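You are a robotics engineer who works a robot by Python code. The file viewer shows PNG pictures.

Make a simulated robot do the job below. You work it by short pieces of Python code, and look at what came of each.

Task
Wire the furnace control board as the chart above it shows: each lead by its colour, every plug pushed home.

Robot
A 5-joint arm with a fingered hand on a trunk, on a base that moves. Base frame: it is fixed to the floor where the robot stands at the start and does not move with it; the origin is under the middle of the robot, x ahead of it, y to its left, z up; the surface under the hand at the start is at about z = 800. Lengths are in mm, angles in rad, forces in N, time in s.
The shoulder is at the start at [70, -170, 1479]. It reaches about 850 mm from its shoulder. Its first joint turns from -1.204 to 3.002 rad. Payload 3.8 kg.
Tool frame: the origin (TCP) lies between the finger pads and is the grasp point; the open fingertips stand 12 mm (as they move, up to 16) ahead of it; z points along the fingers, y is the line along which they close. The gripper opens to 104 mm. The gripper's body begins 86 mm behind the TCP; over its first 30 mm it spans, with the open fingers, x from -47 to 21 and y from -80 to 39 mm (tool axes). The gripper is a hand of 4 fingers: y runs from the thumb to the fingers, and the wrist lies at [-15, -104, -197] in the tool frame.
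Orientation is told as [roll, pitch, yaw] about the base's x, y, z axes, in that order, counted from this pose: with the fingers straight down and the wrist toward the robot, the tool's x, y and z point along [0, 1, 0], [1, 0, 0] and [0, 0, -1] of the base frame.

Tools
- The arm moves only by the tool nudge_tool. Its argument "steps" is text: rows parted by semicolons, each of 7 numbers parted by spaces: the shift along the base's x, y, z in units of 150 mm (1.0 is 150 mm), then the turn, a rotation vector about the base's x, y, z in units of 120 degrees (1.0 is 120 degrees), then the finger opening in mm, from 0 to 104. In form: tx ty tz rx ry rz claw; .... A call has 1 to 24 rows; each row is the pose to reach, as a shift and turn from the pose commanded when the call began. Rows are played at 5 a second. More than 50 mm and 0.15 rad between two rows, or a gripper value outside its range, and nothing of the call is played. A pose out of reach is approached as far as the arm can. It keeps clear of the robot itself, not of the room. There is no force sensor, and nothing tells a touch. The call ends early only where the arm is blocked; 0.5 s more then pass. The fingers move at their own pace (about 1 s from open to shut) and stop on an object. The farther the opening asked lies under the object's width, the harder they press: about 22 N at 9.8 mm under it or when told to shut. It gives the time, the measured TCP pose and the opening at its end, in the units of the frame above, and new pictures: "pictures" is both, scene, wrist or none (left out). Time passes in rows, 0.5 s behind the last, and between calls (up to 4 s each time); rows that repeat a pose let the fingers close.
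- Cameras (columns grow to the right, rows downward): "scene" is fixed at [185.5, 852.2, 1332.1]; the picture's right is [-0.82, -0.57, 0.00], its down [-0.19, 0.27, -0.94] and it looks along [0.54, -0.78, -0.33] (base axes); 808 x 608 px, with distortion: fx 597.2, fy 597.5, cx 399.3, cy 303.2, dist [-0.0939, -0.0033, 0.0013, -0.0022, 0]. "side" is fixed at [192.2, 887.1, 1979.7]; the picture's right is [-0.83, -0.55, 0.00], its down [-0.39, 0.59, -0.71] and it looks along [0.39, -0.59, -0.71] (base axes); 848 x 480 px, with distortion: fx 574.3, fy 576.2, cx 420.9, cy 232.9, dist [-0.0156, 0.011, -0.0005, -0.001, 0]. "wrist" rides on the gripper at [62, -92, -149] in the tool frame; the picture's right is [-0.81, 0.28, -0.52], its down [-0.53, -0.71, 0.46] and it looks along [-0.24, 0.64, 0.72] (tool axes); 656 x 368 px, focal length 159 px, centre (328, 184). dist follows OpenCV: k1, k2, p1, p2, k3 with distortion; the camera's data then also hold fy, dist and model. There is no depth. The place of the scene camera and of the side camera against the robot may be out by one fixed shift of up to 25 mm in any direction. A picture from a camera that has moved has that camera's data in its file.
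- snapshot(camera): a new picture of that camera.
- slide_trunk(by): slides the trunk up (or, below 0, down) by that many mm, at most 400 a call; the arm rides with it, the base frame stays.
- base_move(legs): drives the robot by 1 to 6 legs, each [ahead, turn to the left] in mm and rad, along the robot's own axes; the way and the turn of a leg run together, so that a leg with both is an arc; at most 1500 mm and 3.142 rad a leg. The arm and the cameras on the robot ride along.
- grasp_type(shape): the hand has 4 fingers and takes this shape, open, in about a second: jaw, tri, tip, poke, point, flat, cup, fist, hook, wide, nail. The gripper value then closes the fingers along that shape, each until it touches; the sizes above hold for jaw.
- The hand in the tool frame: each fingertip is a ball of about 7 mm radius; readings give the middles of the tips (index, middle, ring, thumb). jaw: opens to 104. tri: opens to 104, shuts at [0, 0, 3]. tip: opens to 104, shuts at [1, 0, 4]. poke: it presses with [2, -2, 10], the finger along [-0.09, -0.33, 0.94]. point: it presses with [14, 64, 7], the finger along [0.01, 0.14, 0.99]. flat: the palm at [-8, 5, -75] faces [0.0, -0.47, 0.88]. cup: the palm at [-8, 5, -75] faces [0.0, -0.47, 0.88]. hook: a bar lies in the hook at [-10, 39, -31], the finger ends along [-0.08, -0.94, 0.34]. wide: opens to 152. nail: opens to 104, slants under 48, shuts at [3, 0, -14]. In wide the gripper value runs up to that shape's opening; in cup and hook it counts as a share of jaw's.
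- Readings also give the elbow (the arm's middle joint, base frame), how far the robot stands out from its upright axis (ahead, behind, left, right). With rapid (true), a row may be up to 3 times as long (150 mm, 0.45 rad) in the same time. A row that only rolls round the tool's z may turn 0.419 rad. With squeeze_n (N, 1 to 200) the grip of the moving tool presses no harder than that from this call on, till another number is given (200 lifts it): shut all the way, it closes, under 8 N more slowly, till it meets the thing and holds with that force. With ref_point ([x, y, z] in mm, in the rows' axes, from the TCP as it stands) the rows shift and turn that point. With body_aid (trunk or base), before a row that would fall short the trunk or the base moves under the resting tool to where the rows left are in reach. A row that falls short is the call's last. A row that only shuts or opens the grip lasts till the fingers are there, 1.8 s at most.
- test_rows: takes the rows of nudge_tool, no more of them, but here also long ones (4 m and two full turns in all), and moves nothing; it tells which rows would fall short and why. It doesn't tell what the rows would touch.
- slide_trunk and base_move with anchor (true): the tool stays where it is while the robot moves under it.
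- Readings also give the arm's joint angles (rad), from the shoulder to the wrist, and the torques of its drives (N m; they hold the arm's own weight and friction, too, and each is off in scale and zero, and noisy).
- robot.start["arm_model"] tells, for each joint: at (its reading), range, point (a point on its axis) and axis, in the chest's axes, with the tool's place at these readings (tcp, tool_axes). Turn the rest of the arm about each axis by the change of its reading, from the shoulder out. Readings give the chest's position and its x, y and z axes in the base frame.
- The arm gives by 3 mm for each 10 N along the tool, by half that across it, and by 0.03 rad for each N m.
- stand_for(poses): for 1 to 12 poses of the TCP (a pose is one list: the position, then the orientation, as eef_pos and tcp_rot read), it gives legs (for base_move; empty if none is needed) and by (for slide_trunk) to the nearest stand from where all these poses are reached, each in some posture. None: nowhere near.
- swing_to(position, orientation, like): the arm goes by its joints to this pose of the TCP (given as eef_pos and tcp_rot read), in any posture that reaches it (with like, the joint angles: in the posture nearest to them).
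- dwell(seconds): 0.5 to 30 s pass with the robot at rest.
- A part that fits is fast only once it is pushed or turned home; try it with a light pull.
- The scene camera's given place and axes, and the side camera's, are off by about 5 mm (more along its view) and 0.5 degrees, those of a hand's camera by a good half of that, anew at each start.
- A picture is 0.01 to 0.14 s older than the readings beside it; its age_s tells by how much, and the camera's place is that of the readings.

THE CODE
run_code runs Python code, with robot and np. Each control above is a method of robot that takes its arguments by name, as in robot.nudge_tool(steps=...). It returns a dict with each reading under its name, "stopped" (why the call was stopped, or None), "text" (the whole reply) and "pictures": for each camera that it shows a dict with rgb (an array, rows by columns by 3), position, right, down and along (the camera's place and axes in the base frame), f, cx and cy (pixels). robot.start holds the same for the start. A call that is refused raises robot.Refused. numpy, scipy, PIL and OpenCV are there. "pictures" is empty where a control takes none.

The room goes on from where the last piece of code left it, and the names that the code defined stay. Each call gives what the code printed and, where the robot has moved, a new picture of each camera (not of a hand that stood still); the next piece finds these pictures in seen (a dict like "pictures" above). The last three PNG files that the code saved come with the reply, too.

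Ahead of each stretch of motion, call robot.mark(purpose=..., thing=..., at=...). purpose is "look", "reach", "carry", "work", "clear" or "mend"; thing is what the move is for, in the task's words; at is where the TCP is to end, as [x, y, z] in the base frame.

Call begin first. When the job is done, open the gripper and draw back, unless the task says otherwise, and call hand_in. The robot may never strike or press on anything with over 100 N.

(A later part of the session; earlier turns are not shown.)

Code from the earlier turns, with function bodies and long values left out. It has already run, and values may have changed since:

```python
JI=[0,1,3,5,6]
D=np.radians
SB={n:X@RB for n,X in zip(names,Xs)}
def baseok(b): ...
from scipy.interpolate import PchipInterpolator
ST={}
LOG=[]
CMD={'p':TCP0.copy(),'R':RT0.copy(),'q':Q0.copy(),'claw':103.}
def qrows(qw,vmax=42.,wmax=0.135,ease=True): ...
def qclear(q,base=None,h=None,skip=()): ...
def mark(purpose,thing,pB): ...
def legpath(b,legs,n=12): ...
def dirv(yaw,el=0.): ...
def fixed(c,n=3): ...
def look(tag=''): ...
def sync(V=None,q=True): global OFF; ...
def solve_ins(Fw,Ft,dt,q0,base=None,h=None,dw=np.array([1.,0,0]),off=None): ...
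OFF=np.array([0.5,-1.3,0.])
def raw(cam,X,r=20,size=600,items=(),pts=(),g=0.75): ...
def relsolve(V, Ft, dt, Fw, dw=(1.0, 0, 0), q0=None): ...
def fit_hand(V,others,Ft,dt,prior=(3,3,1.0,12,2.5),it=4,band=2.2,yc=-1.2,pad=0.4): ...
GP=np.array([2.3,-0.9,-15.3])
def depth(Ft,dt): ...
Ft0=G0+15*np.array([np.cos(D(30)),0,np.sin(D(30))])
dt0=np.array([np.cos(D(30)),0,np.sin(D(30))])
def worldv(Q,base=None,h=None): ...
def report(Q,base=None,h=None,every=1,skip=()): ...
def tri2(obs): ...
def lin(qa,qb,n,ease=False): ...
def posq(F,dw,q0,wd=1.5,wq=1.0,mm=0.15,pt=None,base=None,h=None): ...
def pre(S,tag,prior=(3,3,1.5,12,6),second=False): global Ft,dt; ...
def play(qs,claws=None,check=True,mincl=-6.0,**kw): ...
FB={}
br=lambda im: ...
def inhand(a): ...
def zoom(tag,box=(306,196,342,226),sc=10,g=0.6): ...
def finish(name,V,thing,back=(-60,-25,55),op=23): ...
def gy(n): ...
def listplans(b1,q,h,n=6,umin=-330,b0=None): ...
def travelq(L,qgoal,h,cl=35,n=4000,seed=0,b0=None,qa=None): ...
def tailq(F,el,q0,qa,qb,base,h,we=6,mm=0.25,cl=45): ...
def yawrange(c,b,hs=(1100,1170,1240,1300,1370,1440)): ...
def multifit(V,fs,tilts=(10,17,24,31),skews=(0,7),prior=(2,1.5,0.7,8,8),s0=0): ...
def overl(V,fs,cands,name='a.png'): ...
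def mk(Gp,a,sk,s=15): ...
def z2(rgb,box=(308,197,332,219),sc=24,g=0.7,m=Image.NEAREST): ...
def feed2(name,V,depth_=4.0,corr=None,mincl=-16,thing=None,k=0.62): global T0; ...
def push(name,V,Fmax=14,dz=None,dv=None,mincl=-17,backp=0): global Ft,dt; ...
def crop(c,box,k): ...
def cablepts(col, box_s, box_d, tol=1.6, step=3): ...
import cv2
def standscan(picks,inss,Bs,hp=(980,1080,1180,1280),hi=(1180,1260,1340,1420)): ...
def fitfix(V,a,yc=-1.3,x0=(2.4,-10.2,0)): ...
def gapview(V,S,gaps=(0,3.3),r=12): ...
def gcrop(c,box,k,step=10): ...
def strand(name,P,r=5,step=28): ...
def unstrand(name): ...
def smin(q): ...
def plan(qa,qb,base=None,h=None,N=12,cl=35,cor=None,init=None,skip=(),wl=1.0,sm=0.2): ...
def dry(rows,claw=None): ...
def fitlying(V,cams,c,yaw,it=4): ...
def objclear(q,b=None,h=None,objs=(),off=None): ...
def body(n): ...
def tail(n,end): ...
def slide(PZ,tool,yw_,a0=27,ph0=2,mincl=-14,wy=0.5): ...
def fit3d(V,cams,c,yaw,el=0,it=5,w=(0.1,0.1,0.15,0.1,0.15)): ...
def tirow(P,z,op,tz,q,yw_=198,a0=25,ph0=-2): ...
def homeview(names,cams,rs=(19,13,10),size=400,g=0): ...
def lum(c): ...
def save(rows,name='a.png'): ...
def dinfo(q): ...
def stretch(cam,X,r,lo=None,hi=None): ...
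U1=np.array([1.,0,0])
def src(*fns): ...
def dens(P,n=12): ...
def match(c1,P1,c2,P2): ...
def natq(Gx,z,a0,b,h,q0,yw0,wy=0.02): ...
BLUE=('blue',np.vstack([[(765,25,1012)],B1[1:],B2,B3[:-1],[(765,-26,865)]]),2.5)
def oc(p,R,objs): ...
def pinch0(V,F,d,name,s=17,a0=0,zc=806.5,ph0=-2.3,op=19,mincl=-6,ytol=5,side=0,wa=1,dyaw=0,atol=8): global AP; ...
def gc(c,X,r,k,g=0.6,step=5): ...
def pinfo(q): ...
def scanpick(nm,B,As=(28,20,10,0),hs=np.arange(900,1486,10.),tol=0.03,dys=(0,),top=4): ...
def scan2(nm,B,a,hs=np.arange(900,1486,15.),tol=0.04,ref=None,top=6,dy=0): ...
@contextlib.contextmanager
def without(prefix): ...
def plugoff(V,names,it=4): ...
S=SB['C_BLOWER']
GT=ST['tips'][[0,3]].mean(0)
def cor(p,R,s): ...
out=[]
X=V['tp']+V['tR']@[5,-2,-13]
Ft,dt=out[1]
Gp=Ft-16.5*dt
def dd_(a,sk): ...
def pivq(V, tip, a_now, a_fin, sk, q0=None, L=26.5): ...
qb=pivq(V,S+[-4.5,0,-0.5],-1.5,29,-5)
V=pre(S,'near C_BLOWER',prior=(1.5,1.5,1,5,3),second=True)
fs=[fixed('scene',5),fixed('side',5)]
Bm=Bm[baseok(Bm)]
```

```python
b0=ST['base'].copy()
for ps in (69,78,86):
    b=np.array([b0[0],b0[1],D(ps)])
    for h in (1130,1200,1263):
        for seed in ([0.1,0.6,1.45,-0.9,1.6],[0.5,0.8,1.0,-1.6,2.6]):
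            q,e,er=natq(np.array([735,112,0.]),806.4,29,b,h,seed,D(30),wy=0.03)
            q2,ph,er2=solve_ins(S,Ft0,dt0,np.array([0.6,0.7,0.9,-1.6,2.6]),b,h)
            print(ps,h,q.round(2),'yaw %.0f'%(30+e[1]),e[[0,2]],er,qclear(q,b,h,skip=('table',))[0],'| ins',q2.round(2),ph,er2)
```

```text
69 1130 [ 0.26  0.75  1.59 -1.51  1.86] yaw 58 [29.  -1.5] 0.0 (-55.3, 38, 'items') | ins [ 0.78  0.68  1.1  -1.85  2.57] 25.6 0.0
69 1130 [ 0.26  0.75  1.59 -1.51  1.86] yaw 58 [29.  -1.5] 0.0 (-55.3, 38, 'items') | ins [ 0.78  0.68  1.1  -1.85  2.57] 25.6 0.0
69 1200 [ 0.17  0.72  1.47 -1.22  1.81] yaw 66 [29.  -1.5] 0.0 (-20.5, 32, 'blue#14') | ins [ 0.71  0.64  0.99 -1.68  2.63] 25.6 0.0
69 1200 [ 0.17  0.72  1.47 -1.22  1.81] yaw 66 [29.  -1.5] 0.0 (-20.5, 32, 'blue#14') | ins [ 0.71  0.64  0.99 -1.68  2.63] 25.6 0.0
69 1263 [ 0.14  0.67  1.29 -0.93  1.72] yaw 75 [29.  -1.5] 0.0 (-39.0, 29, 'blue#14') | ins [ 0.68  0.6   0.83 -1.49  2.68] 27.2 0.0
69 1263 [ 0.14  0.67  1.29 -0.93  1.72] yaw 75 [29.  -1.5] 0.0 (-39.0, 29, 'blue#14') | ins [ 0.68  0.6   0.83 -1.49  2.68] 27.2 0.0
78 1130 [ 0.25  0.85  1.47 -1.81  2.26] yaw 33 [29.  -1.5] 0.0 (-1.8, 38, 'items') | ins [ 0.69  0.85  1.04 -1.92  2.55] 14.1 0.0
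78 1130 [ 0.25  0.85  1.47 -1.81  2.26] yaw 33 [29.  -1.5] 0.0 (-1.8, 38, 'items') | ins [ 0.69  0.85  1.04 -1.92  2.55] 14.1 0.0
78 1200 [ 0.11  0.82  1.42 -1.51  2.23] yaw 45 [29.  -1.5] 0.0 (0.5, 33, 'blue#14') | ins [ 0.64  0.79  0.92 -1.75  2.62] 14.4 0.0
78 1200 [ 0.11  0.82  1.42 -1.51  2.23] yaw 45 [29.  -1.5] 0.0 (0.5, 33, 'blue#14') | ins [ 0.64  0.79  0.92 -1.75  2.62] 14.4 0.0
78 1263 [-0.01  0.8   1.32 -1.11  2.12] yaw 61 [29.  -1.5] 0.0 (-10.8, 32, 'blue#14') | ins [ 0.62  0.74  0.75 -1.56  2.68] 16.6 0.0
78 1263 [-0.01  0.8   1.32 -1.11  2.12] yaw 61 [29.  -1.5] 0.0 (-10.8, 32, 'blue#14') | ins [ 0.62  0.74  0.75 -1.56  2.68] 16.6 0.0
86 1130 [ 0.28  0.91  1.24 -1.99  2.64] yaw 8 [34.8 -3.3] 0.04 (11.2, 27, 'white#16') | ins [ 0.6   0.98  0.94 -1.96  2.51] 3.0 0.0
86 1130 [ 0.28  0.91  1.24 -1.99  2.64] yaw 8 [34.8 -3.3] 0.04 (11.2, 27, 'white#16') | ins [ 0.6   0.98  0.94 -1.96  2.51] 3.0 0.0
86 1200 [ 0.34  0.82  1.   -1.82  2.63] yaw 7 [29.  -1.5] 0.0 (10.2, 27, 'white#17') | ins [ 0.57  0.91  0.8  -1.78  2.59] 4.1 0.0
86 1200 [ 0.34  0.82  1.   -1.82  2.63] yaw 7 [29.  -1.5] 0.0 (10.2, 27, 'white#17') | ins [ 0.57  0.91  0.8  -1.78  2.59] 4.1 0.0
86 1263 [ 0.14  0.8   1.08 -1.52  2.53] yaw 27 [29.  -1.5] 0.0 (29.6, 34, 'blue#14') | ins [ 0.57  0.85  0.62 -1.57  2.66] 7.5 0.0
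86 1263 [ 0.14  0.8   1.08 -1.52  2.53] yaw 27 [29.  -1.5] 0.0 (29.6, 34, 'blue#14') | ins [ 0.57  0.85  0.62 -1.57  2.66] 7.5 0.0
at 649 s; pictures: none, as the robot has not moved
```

```python
sync(V); q=CMD['q']; W=[q]
for tgt,yw_,el_ in (((745,122,872),0,36),((665,160,945),25,48),((595,200,1075),45,62),((590,205,1190),45,72),((685,150,1225),20,70)):
    q=posq(np.array(tgt,float),dirv(D(yw_),D(el_)),q,wd=30,wq=3); W.append(q); print(q.round(2),qclear(q),pinfo(q))
rows=qrows(W,vmax=30,wmax=0.12); report(rows,every=100)
mark('mend','pink lead: lift its free plug back onto the bench',[685,150,1200])
play(rows,0,squeeze_n=18,mincl=-4)
V=look('unhook pink'); fs=[fixed('scene',3),fixed('side',3)]
save([[gcrop(fs[0],(340,250,660,560),3,20),gcrop(fs[1],(360,170,640,480),3,20)]],'b.png')
```

```text
[ 0.45  0.58  1.22 -1.59  2.65] ((29.5, 5, 'white#18'), 198) (array([745., 122., 872.]), 'yaw -0 el 36 roll 27')
[ 0.2   0.61  1.79 -1.57  2.46] ((42.6, 38, 'items'), 205) (array([665., 160., 945.]), 'yaw 25 el 48 roll 28')
[ 0.23  0.63  2.15 -1.6   2.26] ((49.8, 38, 'items'), 189) (array([ 595.,  200., 1075.]), 'yaw 45 el 62 roll 26')
[ 0.43  0.66  2.25 -1.71  2.21] ((88.4, 38, 'items'), 193) (array([ 590.,  205., 1190.]), 'yaw 45 el 72 roll 26')
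[ 0.55  0.84  2.08 -1.85  2.37] ((136.1, 38, 'items'), 235) (array([ 685.,  150., 1225.]), 'yaw 20 el 70 roll 32')
0 [ 0.67  0.57  0.83 -1.51  2.72] tcp [773. 124. 838.] yaw -2 el -2 elbow [ 468.  -55. 1058.] cl 10 self 203
rows 22 min clear 9.7 self 187 marg 0.15
t 653.8 stop None | tcp [ 687.4  157.6 1200.3] meas-cmd [-0.8 -0.3 -1.1] [-0.002  0.006 -0.003] open 5.2 | base [  41.5 -181.    69.1] h 1263.1 | q [ 0.546  0.838  2.072 -1.854  2.368] dq [-0.001 -0.001 -0.005  0.001  0.002]
view 1 holes rms 0.03 dx [-0.326 -0.933  0.226 -0.002  0.    -0.001] tcp [ 687.2  157.1 1199.6] vs reading [-0.3 -0.5 -0.7]
at 654 s; pictures: scene, wrist, side, b.png
```

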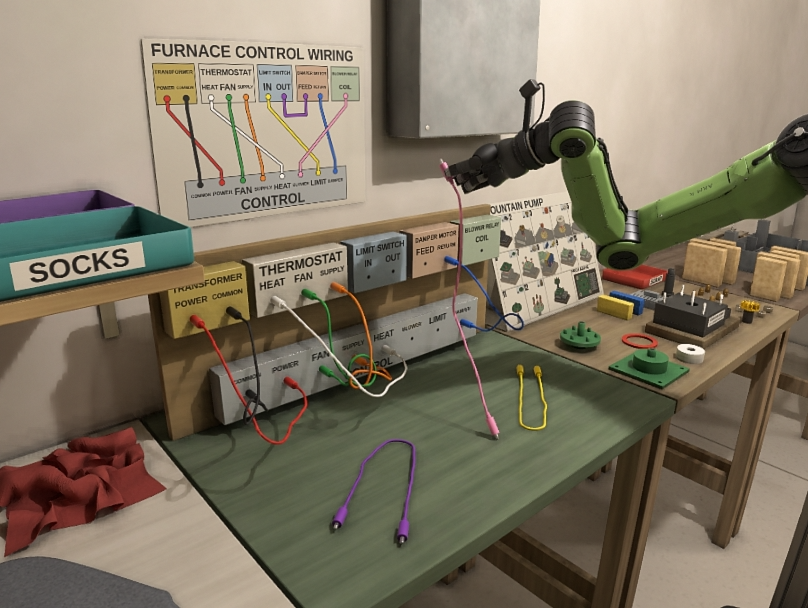

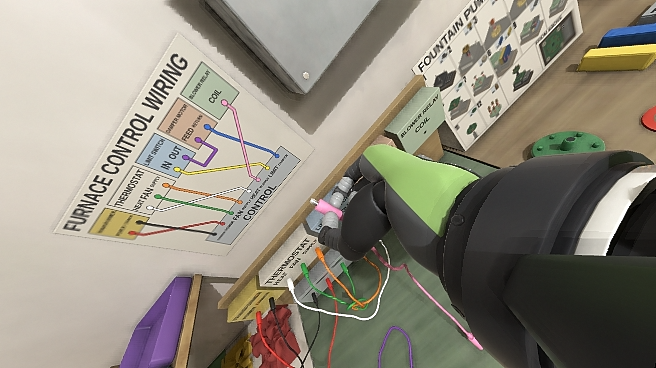

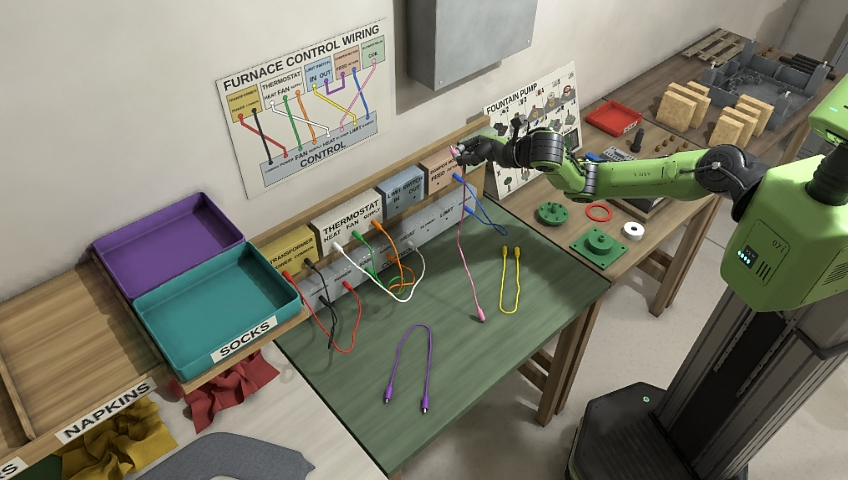

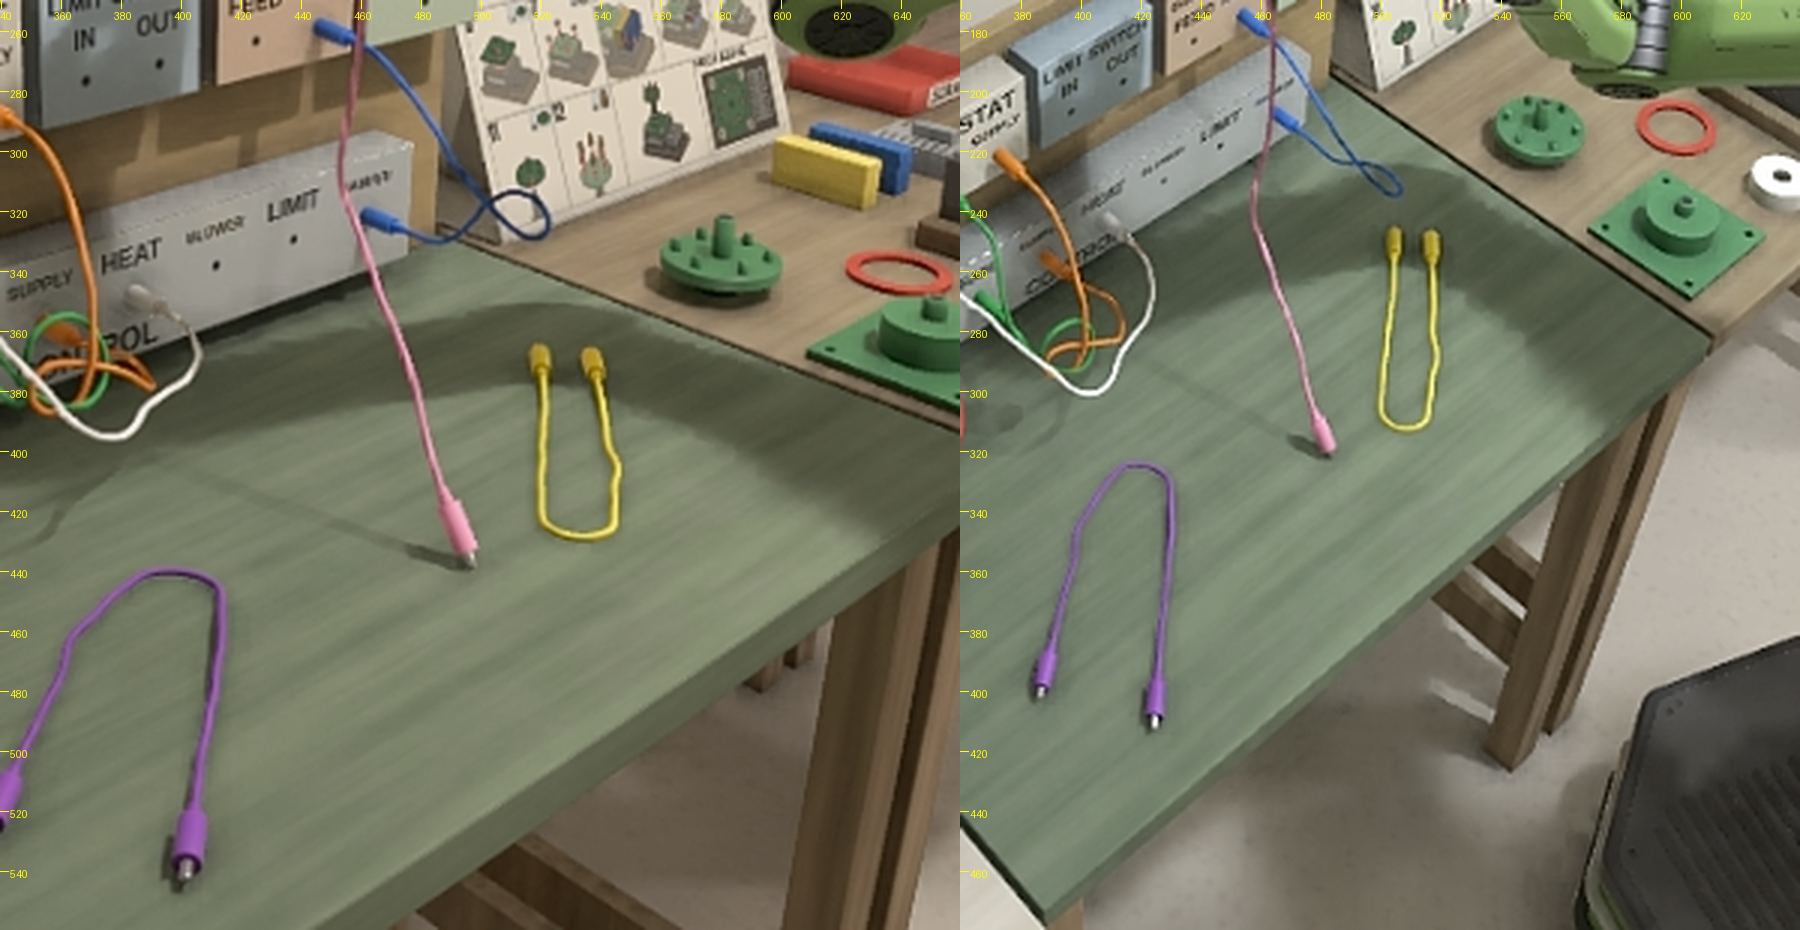

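```python
fs=[fixed('scene',4),fixed('side',4)]
from PIL import Image
Image.fromarray(np.clip(fs[0]['rgb'],0,255).astype(np.uint8)).resize((1616,1216),Image.BICUBIC).save('a.png')
Image.fromarray(np.clip(fs[1]['rgb'],0,255).astype(np.uint8)).resize((1696,960),Image.BICUBIC).save('b.png')
```

```text
at 654 s; pictures: a.png, b.png
```

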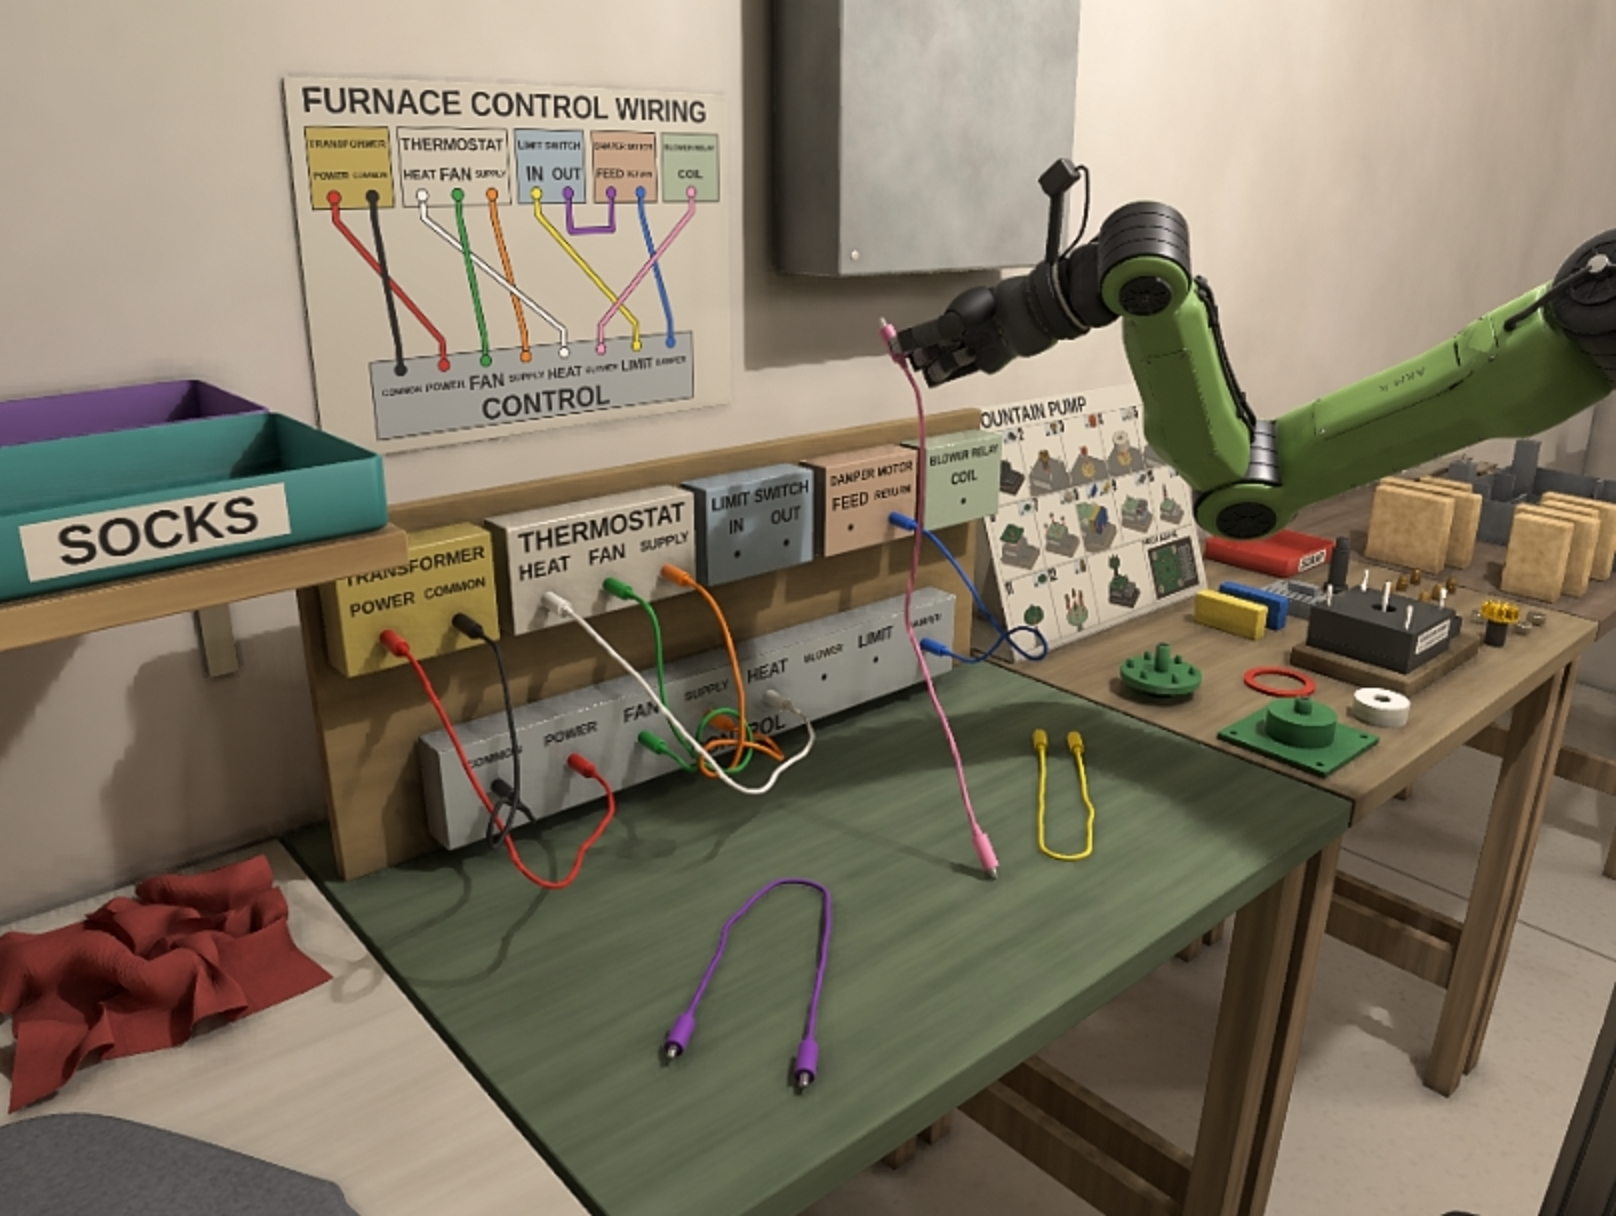

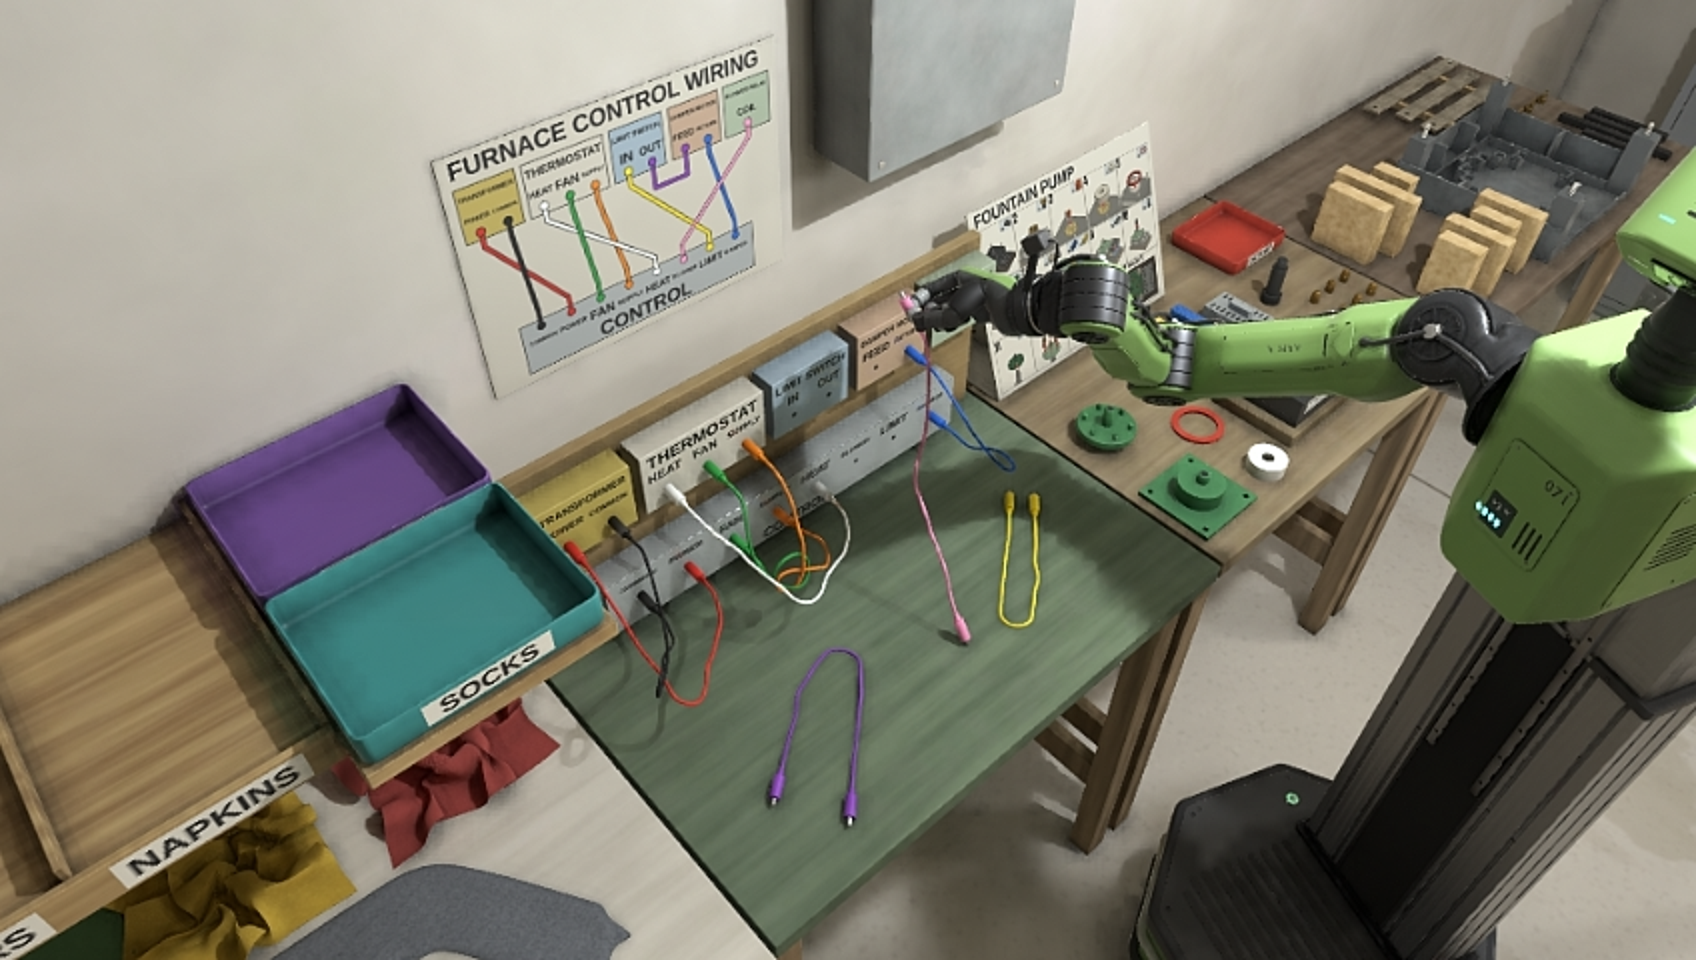

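```python
def rodsim(X,path,Lg=75.,mu=0.6,Wp=100.,L=430.,mulat=1.0,its=40,keep=False):
    # X: nodes; X[0] grip (inside held plug), X[1] tail of held plug, ... X[-3] tail of free plug, X[-2] front, X[-1] pin tip
    n=len(X); ns=n-4; l=np.r_[18.,np.full(ns,L/ns),27.,10.]; EI=Lg**3
    w=np.r_[0,0,np.full(ns-1,L/ns),Wp*0.5,Wp*0.45,Wp*0.05]; r=np.r_[6,6,np.full(ns-1,2.),6.3,6.3,2.]
    B=np.zeros((n-2,n))
    for i in range(1,n-1):
        k=EI/(L/ns)*(2 if i in(1,n-3) else 30 if i==n-2 else 1); B[i-1,i-1]=1/l[i-1];B[i-1,i]=-1/l[i-1]-1/l[i];B[i-1,i+1]=1/l[i]; B[i-1]*=np.sqrt(k)
    KB=np.kron(B.T@B,np.eye(3)); ks=3000.; kc=200.; X=X.copy(); out=[]; ar=np.arange(n)
    for G,d in path:
        X0=X.copy(); d=d/np.linalg.norm(d); new=np.array([G+7*d,G-11*d]); X[2:]+=np.outer(np.linspace(1,0,n-2)**2,new[1]-X[1])*np.array([1,1,1.])*(X[2:,2:3]>812); X[:2]=new
        for it in range(its):
            e=np.diff(X,axis=0); le=np.linalg.norm(e,axis=1); t=e/le[:,None]; g=(KB@X.ravel()).reshape(n,3); H=KB.copy()
            T=ks*(le-l); f=T[:,None]*t; g[1:]+=f; g[:-1]-=f; g[:,2]+=w
            tt=t[:,:,None]*t[:,None,:]; Ke=ks*tt+(np.maximum(T,0)/le)[:,None,None]*(np.eye(3)-tt); H4=H.reshape(n,3,n,3)
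            H4[ar[:-1],:,ar[:-1],:]+=Ke;H4[ar[1:],:,ar[1:],:]+=Ke;H4[ar[:-1],:,ar[1:],:]-=Ke;H4[ar[1:],:,ar[:-1],:]-=Ke
            pen=799.2+r-X[:,2]; on=(pen>0)&(X[:,0]>372)&(pen<15); N=kc*pen*on; g[:,2]-=N; H4[ar,2,ar,2]+=kc*on
            Nl=N if it==0 else 0.7*Nl+0.3*np.minimum(N,400); Nl=np.minimum(Nl,400)
            dx=(X-X0)[:,:2]; A=np.tile(np.eye(2),(n,1,1)); a=t[-2,:2]/max(np.linalg.norm(t[-2,:2]),1e-6); A[-3:]=np.outer(a,a)+mulat**2*(np.eye(2)-np.outer(a,a))
            Ad=np.einsum('nij,nj->ni',A,dx); kf=mu*Nl/np.sqrt((dx*Ad).sum(1)+0.05**2); g[:,:2]+=kf[:,None]*Ad; H4[ar,:2,ar,:2]+=kf[:,None,None]*A
            s=np.linalg.solve(H[6:,6:]+np.eye(3*n-6)*0.02,-g.ravel()[6:]).reshape(-1,3); m=np.abs(s).max(); X[2:]+=s*min(1,3/m)
            if m<0.01: break
        if keep: out.append(X.copy())
    return np.array(out) if keep else X
def wpath(W,step=6):
    # W rows: u,v,z,yaw,el
    W=np.array(W,float); s=np.r_[0,np.cumsum(np.linalg.norm(np.diff(W*[1,1,1,1.,1.],axis=0),axis=1))]; P=PchipInterpolator(s,W)(np.linspace(0,s[-1],int(s[-1]/step)+2))
    return [(p[:3],dirv(D(p[3]),D(p[4]))) for p in P]
print(pinfo(ST['q']),Ft.round(1),dt.round(2),GP,GT)
import time
dnow=ST['R']@dt; Gnow=ST['p']+ST['R']@(Ft-17*dt); foot=tri2([(fs[0],np.array([497,439.])),(fs[1],np.array([483.5,321.5]))]); print(Gnow.round(),dnow.round(2),foot)
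for a,b in (((461,230),(464,200)),((456,305),(459,247)),((475,375),(470,282))): print(tri2([(fs[0],np.array(a,float)),(fs[1],np.array(b,float))]))
```

```text
(array([ 686.,  150., 1223.]), 'yaw 20 el 70 roll 32') [ 19.6  -3.8 -13.8] [ 0.99 -0.1  -0.06] [  2.3  -0.9 -15.3] [  3.35  -2.65 -15.3 ]
[ 680.  150. 1208.] [0.33 0.12 0.94] (array([512.045, 184.414, 795.573]), [0.0, 0.0])
(array([ 625.45 ,  169.   , 1122.392]), [0.2, 0.1])
(array([ 602.667,  198.689, 1007.672]), [0.1, 0.1])
(array([577.299, 174.641, 884.749]), [0.5, 0.4])
at 654 s; pictures: none, as the robot has not moved
```

```python
def initrod(P,L=430.,ns=24):
    P=np.array(P,float); s=np.r_[0,np.cumsum(np.linalg.norm(np.diff(P,axis=0),axis=1))]; f=PchipInterpolator(s,P); l=np.r_[0,np.cumsum(np.r_[18.,np.full(ns,L/ns),27.,10.])]; print('poly len',s[-1].round(),'rod',l[-1]); return f(l*s[-1]/l[-1])
Pn=[Gnow+7*dnow,Gnow-11*dnow,(650,150,1160),(628,160,1120),(603,185,1008),(577,178,885),(525,186,830),(510,186,801)]
X0=initrod(Pn,L=410)
def plotrods(Xs,name='a.png',cols=None,extra_pts=()):
    im=np.full((560,1500,3),255,np.uint8)
    tp=lambda P:np.c_[(560-P[:,1])*1.1,(830-P[:,0])*1.1].astype(np.int32); sd=lambda P:np.c_[880+(P[:,0]-300)*1.1,(1290-P[:,2])*1.1].astype(np.int32)
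    for P,c in (([(375,560,800),(375,-165,800),(803,-165,800),(803,560,800)],(0,0,0)),([(429,463,802),(560,305,802),(600,300,802),(615,335,802),(503,510,802)],(150,0,200)),([(657,-39,802),(495,115,802),(470,85,802),(635,-67,802)],(220,200,0)),([(776,188,863),(700,205,856),(665,293,866),(776,417,1013)],(150,150,150)),(BLUE,(0,0,255))):
        cv2.polylines(im,[tp(np.array(P,float))],False,c,2)
    cv2.polylines(im,[sd(np.array([(375,0,700),(375,0,799),(803,0,799),(803,0,1080.)]))],False,(0,0,0),1)
    for i,X in enumerate(Xs):
        c=cols[i] if cols else (int(255*i/max(len(Xs)-1,1)),100,int(255-255*i/max(len(Xs)-1,1)))
        for f in (tp,sd): cv2.polylines(im,[f(X)],False,c,1,cv2.LINE_AA); cv2.polylines(im,[f(X[-3:-1])],False,c,5,cv2.LINE_AA)
    return im
t=time.time(); R_=[]
for Lg,mu,Wp in ((60,.6,100),(90,.6,100),(75,.6,300),(120,.6,200)):
    X=rodsim(X0,[(Gnow,dnow)]*6,Lg,mu,Wp,L=410); R_.append(X); print(Lg,Wp,X[[6,12,18,-3,-1]].round().tolist())
print(time.time()-t); save([[plotrods(R_+[np.array(Pn)])]])
```

```text
poly len 463.0 rod 464.99999999999983
60 100 [[663.0, 147.0, 1113.0], [648.0, 151.0, 1011.0], [624.0, 157.0, 911.0], [555.0, 175.0, 818.0], [523.0, 183.0, 801.0]]
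90 100 [[659.0, 145.0, 1114.0], [641.0, 149.0, 1012.0], [611.0, 157.0, 915.0], [539.0, 178.0, 823.0], [510.0, 186.0, 801.0]]
75 300 [[658.0, 147.0, 1113.0], [638.0, 152.0, 1012.0], [609.0, 160.0, 914.0], [541.0, 178.0, 819.0], [510.0, 186.0, 800.0]]
120 200 [[657.0, 143.0, 1114.0], [639.0, 144.0, 1013.0], [608.0, 153.0, 916.0], [537.0, 177.0, 823.0], [510.0, 186.0, 800.0]]
0.11986279487609863
Traceback (most recent call last):
  File "code369", line 19, in <module>
    print(time.time()-t); save([[plotrods(R_+[np.array(Pn)])]])
                                 ~~~~~~~~^^^^^^^^^^^^^^^^^^^
  File "code369", line 10, in plotrods
    cv2.polylines(im,[tp(np.array(P,float))],False,c,2)
                         ~~~~~~~~^^^^^^^^^
ValueError: setting an array element with a sequence. The requested array has an inhomogeneous shape after 1 dimensions. The detected shape was (3,) + inhomogeneous part.
at 654 s; pictures: none, as the robot has not moved
```

```python
print([np.shape(b) for b in BLUE], BLUE)
def plotrods(Xs,cols=None,others=None):
    im=np.full((560,1500,3),255,np.uint8)
    tp=lambda P:np.c_[(560-P[:,1])*1.1,(830-P[:,0])*1.1].astype(np.int32); sd=lambda P:np.c_[880+(P[:,0]-300)*1.1,(1290-P[:,2])*1.1].astype(np.int32)
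    for P,c in ([([(375,560,800),(375,-165,800),(803,-165,800),(803,560,800)],(0,0,0)),([(776,188,863),(700,205,856),(665,293,866),(776,417,1013)],(150,150,150)),([(776,25,1013),(611,16,935),(776,-28,863)],(0,0,255))]+(OTH if others is None else others)):
        cv2.polylines(im,[tp(np.array(P,float))],False,c,2)
    cv2.polylines(im,[sd(np.array([(375,0,700),(375,0,799),(803,0,799),(803,0,1080.)]))],False,(0,0,0),1)
    for i,X in enumerate(Xs):
        c=cols[i] if cols else (int(255*i/max(len(Xs)-1,1)),100,int(255-255*i/max(len(Xs)-1,1)))
        for f in (tp,sd): cv2.polylines(im,[f(X)],False,c,1,cv2.LINE_AA); cv2.polylines(im,[f(X[-3:-1])],False,c,5,cv2.LINE_AA)
    return im
OTH=[([(429,463,802),(560,305,802),(600,300,802),(615,335,802),(503,510,802)],(150,0,200)),([(657,-39,802),(495,115,802),(470,85,802),(635,-67,802)],(220,200,0))]
PAR=[(75,.6,100,1),(100,.6,150,1),(130,.5,150,1),(100,.35,100,0.3),(130,.8,300,0.15)]
def tryp(W,X0=X0,L=410,pars=PAR):
    p=wpath(W); O=[rodsim(X0,[p[0]]*3+p,Lg,mu,Wp,L=L,mulat=ml,keep=True) for Lg,mu,Wp,ml in pars]
    for o in O: d=o[-1,-2]-o[-1,-3]; print(' free front',o[-1,-2].round(),'yaw %.0f'%np.degrees(np.arctan2(d[1],d[0])),'min u %.0f'%o[:,:,0].min(),'max u plug %.0f'%o[:,-1,0].max())
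    return O
W0=(680,150,1208,20,70)
O1=tryp([W0,(735,112,830,27,0)])
O2=tryp([W0,(670,200,1260,20,70),(630,235,1262,20,65),(590,215,1200,20,50),(580,170,1050,22,30),(660,130,900,25,15),(735,112,830,27,0)])
save([[plotrods([o[-1] for o in O1])],[plotrods([o[-1] for o in O2])],[plotrods(list(O2[1][::12]))]])
```

```text
[(), (15, 3), ()] ('blue', array([[ 765.   ,   25.   , 1012.   ],
       [ 742.451,   28.507, 1006.928],
       [ 717.67 ,   29.107,  990.545],
       [ 694.793,   27.775,  969.514],
       [ 679.185,   22.917,  948.207],
       [ 658.244,   16.881,  928.7  ],
       [ 630.401,    8.93 ,  909.03 ],
       [ 614.168,   11.867,  916.574],
       [ 611.108,   15.88 ,  935.387],
       [ 625.992,    9.364,  937.715],
       [ 652.619,   12.319,  929.093],
       [ 672.928,    3.037,  910.075],
       [ 695.045,   -5.142,  888.036],
       [ 722.655,   -9.901,  874.054],
       [ 765.   ,  -26.   ,  865.   ]]), 2.5)
 free front [521. 184. 805.] yaw 161 min u 512 max u plug 513
 free front [519. 187. 805.] yaw 152 min u 509 max u plug 512
 free front [420. 260. 805.] yaw 106 min u 418 max u plug 524
 free front [340. 196. 795.] yaw 141 min u 332 max u plug 578
 free front [353. 135. 790.] yaw 137 min u 344 max u plug 575
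 free front [598. 224. 805.] yaw 32 min u 471 max u plug 655
 free front [587. 227. 805.] yaw 32 min u 457 max u plug 650
 free front [394. 301. 805.] yaw 116 min u 390 max u plug 643
 free front [346. 266. 796.] yaw 138 min u 339 max u plug 651
 free front [347. 239. 790.] yaw 135 min u 341 max u plug 642
at 654 s; pictures: a.png
```

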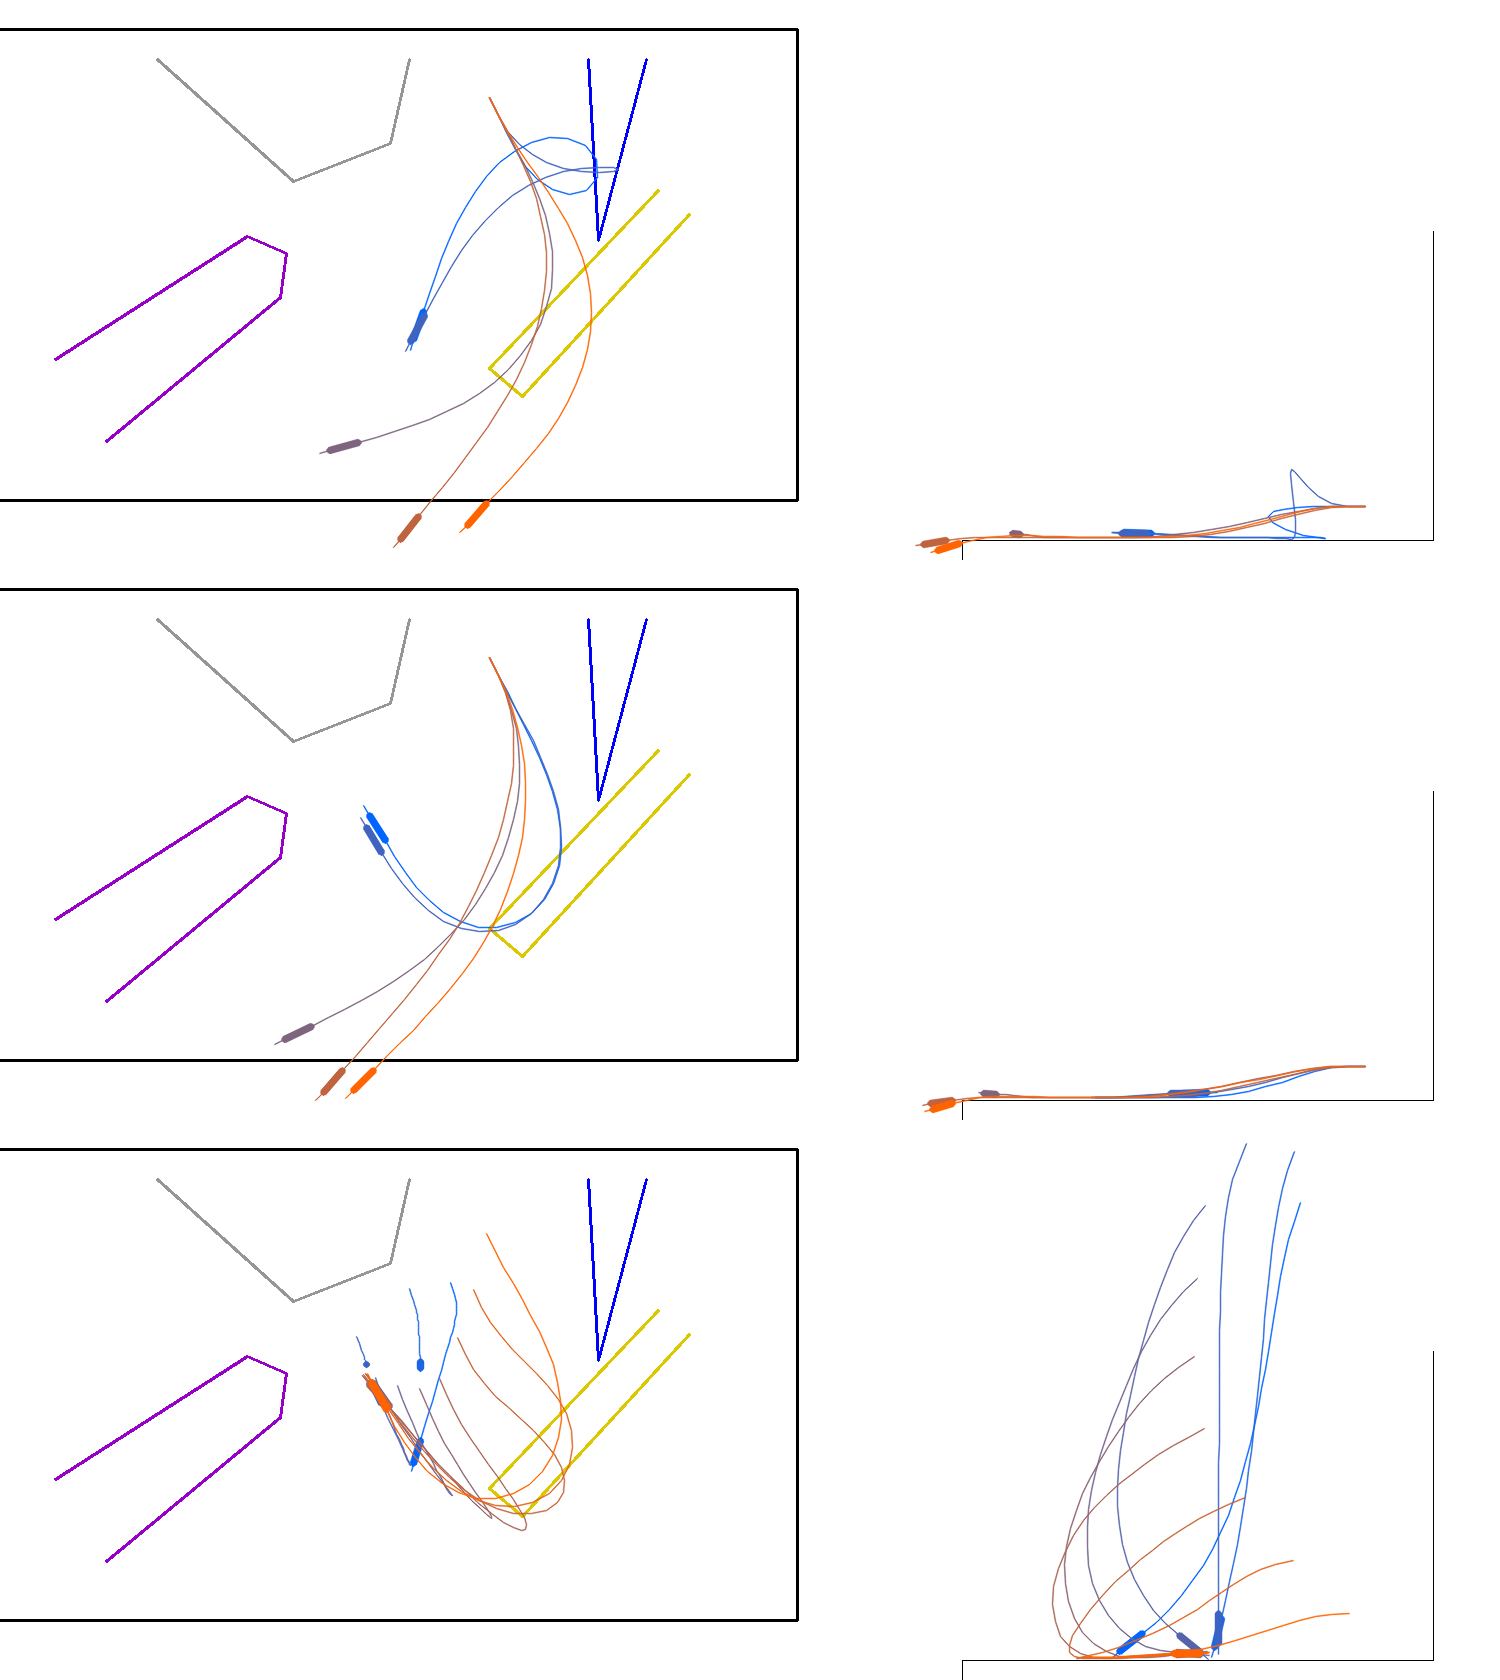

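```python
V=look('before lay'); sync(V); S=SB['C_BLOWER']; print(OFF.round(1))
F29,d29=mk(GP,29,0) if True else None
for psi in (69,76,82,88):
    b=np.array([ST['base'][0],ST['base'][1],D(psi)])
    for h in (1263,1200):
        q,ph,er=solve_ins(S-[3,0,0],F29,d29,np.array([0.57,0.85,0.62,-1.57,2.66]),base=b,h=h); print('psi',psi,'h',h,'ins',q.round(2),ph,er,qclear(q,b,h))
        for G in ((735,112),(690,135),(650,150)):
            q,e,er=natq(np.array([*G,806.]),806,29,b,h,[0.14,0.8,1.08,-1.52,2.53],D(20)); print('    ',G,q.round(2),'tilt %.0f yaw %.0f'%(e[0],20+e[1]),er,qclear(q,b,h))
```

```text
view 1 holes rms 0.03 dx [-0.325 -0.931  0.226 -0.002  0.    -0.001] tcp [ 687.2  157.1 1199.6] vs reading [-0.3 -0.5 -0.7]
[-2.1 -0.7  0.2]
psi 69 h 1263 ins [ 0.69  0.6   0.81 -1.48  2.67] 27.0 0.0 ((-3.2, 30, 'upper'), 207)
     (735, 112) [ 0.14  0.66  1.28 -0.93  1.72] tilt 29 yaw 75 0.0 ((-39.3, 29, 'blue#14'), 215)
     (690, 135) [ 0.09  0.62  1.41 -0.94  1.64] tilt 29 yaw 82 0.0 ((-15.0, 29, 'blue#14'), 210)
     (650, 150) [ 0.04  0.58  1.51 -0.95  1.57] tilt 29 yaw 88 0.0 ((1.3, 15, 'table'), 200)
psi 69 h 1200 ins [ 0.72  0.63  0.97 -1.68  2.62] 25.3 0.0 ((-3.2, 30, 'upper'), 214)
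     (735, 112) [ 0.16  0.72  1.47 -1.22  1.81] tilt 29 yaw 66 0.0 ((-20.6, 32, 'blue#14'), 221)
     (690, 135) [ 0.12  0.67  1.59 -1.22  1.73] tilt 29 yaw 74 0.0 ((-14.5, 38, 'items'), 216)
     (650, 150) [ 0.07  0.63  1.69 -1.22  1.66] tilt 29 yaw 81 0.0 ((-25.3, 38, 'items'), 212)
psi 76 h 1263 ins [ 0.65  0.71  0.75 -1.53  2.67] 18.8 0.0 ((-3.2, 30, 'upper'), 221)
     (735, 112) [ 0.01  0.78  1.32 -1.05  2.02] tilt 29 yaw 66 0.0 ((-18.3, 29, 'blue#14'), 233)
     (690, 135) [-0.06  0.76  1.46 -1.02  1.94] tilt 29 yaw 76 0.0 ((-0.2, 29, 'blue#14'), 230)
     (650, 150) [-0.11  0.73  1.56 -0.99  1.86] tilt 29 yaw 84 0.0 ((1.3, 15, 'table'), 227)
psi 76 h 1200 ins [ 0.66  0.75  0.92 -1.74  2.61] 16.7 0.0 ((-3.2, 30, 'upper'), 228)
     (735, 112) [ 0.1   0.81  1.45 -1.42  2.14] tilt 29 yaw 51 0.0 ((-2.6, 33, 'blue#14'), 236)
     (690, 135) [ 0.02  0.79  1.61 -1.39  2.06] tilt 29 yaw 62 0.0 ((1.3, 15, 'table'), 234)
     (650, 150) [-0.04  0.77  1.73 -1.35  1.99] tilt 29 yaw 72 0.0 ((1.3, 15, 'table'), 232)
psi 82 h 1263 ins [ 0.61  0.79  0.66 -1.56  2.66] 11.9 0.0 ((-3.2, 30, 'upper'), 232)
     (735, 112) [-0.    0.82  1.27 -1.29  2.32] tilt 29 yaw 48 0.0 ((1.3, 15, 'table'), 238)
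     (690, 135) [-0.13  0.83  1.46 -1.2   2.23] tilt 29 yaw 63 0.0 ((1.3, 15, 'table'), 240)
     (650, 150) [-0.23  0.84  1.59 -1.1   2.15] tilt 29 yaw 76 0.0 ((1.3, 15, 'table'), 241)
psi 82 h 1200 ins [ 0.61  0.85  0.84 -1.77  2.6 ] 9.1 0.0 ((-3.2, 30, 'upper'), 241)
     (735, 112) [ 0.18  0.83  1.28 -1.68  2.43] tilt 29 yaw 28 0.0 ((1.3, 15, 'table'), 236)
     (690, 135) [ 0.05  0.82  1.52 -1.66  2.36] tilt 29 yaw 42 0.0 ((1.3, 15, 'table'), 237)
     (650, 150) [-0.06  0.82  1.69 -1.59  2.28] tilt 29 yaw 55 0.0 ((1.3, 15, 'table'), 239)
psi 88 h 1263 ins [ 0.58  0.87  0.54 -1.55  2.65] 5.5 0.0 ((-3.2, 30, 'upper'), 243)
     (735, 112) [ 0.25  0.79  0.9  -1.59  2.63] tilt 29 yaw 15 0.0 ((1.3, 15, 'table'), 230)
     (690, 135) [ 0.07  0.78  1.23 -1.62  2.59] tilt 29 yaw 29 0.0 ((1.3, 15, 'table'), 232)
     (650, 150) [-0.16  0.82  1.52 -1.48  2.48] tilt 29 yaw 51 0.0 ((1.3, 15, 'table'), 238)
psi 88 h 1200 ins [ 0.56  0.93  0.74 -1.78  2.58] 1.5 0.0 ((-3.2, 30, 'upper'), 252)
     (735, 112) [ 0.44  0.83  0.81 -1.84  2.71] tilt 29 yaw -2 0.0 ((-1.7, 27, 'white#17'), 235)
     (690, 135) [ 0.37  0.78  1.03 -1.97  2.75] tilt 29 yaw 1 0.0 ((1.3, 15, 'table'), 227)
     (650, 150) [ 0.17  0.77  1.38 -1.99  2.67] tilt 29 yaw 17 0.0 ((1.1, 15, 'table'), 228)
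at 654 s; pictures: none, as the robot has not moved
```

```python
Gt=Ft-17*dt
b1=np.array([ST['base'][0],ST['base'][1],D(88)]); print(baseok(legpath(ST['base'],[[0,D(19)]])).all())
qA=posq(np.array([700,135,1290.]),dirv(D(20),D(72)),CMD['q'],wd=30,wq=3,pt=Gt); print(qA.round(2),pinfo(qA),qclear(qA),qclear(qA,b1))
def gpath(Q,base=None,h=None):
    p,R,*_=worldv(np.array(Q),base,h); return [(a+OFF+r@Gt,r@dt) for a,r in zip(p,R)]
def ginfo(Q,base=None,h=None):
    for q,(G,d) in zip(Q,gpath(Q,base,h)): print(np.round(q,2),G.round(),'yaw %.0f el %.0f'%(np.degrees(np.arctan2(d[1],d[0])),np.degrees(np.arcsin(d[2]))),qclear(q,base,h),'smin %.2f'%smin(q))
ginfo([qA],b1)
qE,e,er=natq(np.array([722,125,806.]),835,29,b1,1263,[0.14,0.8,1.08,-1.52,2.53],D(20))
Qw=[qA]
for G,yw,el in (((645,245,1275),25,72),((610,232,1225),25,68),((545,200,1130),30,60),((545,160,1020),30,52),((620,135,920),25,42)):
    Qw.append(posq(np.array(G,float),dirv(D(yw),D(el)),Qw[-1]*0.7+0.3*qE,wd=30,wq=3,pt=Gt,base=b1,h=1263))
Qw.append(qE); ginfo(Qw,b1,1263)
```

```text
True
[ 0.75  0.88  2.02 -1.89  2.23] (array([ 704.,  137., 1306.]), 'yaw 20 el 74 roll 31') ((127.6, 2, 'ebox'), 250) ((148.0, 38, 'blue#14'), 250)
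[ 0.75  0.88  2.02 -1.89  2.23] [ 562.  332. 1290.] yaw 39 el 74 ((148.0, 38, 'blue#14'), 250) smin 0.42
[ 0.75  0.88  2.02 -1.89  2.23] [ 562.  332. 1290.] yaw 39 el 74 ((147.9, 38, 'blue#14'), 250) smin 0.42
[ 0.49  1.19  2.02 -1.99  2.57] [ 643.  245. 1275.] yaw 30 el 77 ((165.3, 38, 'card'), 278) smin 0.38
[ 0.3   1.2   2.16 -2.06  2.75] [ 608.  232. 1225.] yaw 32 el 77 ((150.6, 38, 'card'), 257) smin 0.35
[-0.    1.15  2.39 -2.13  2.91] [ 543.  200. 1130.] yaw 43 el 71 ((138.3, 38, 'card'), 197) smin 0.30
[-0.22  1.04  2.31 -2.09  2.96] [ 543.  160. 1020.] yaw 45 el 58 ((119.8, 14, 'blue#14'), 194) smin 0.34
[-0.13  0.9   1.85 -2.01  2.89] [618. 135. 920.] yaw 34 el 48 ((50.8, 18, 'blue#14'), 246) smin 0.48
[ 0.29  0.8   0.97 -1.73  2.65] [721. 126. 833.] yaw 18 el 32 ((18.6, 6, 'white#18'), 230) smin 0.37
at 654 s; pictures: none, as the robot has not moved
```

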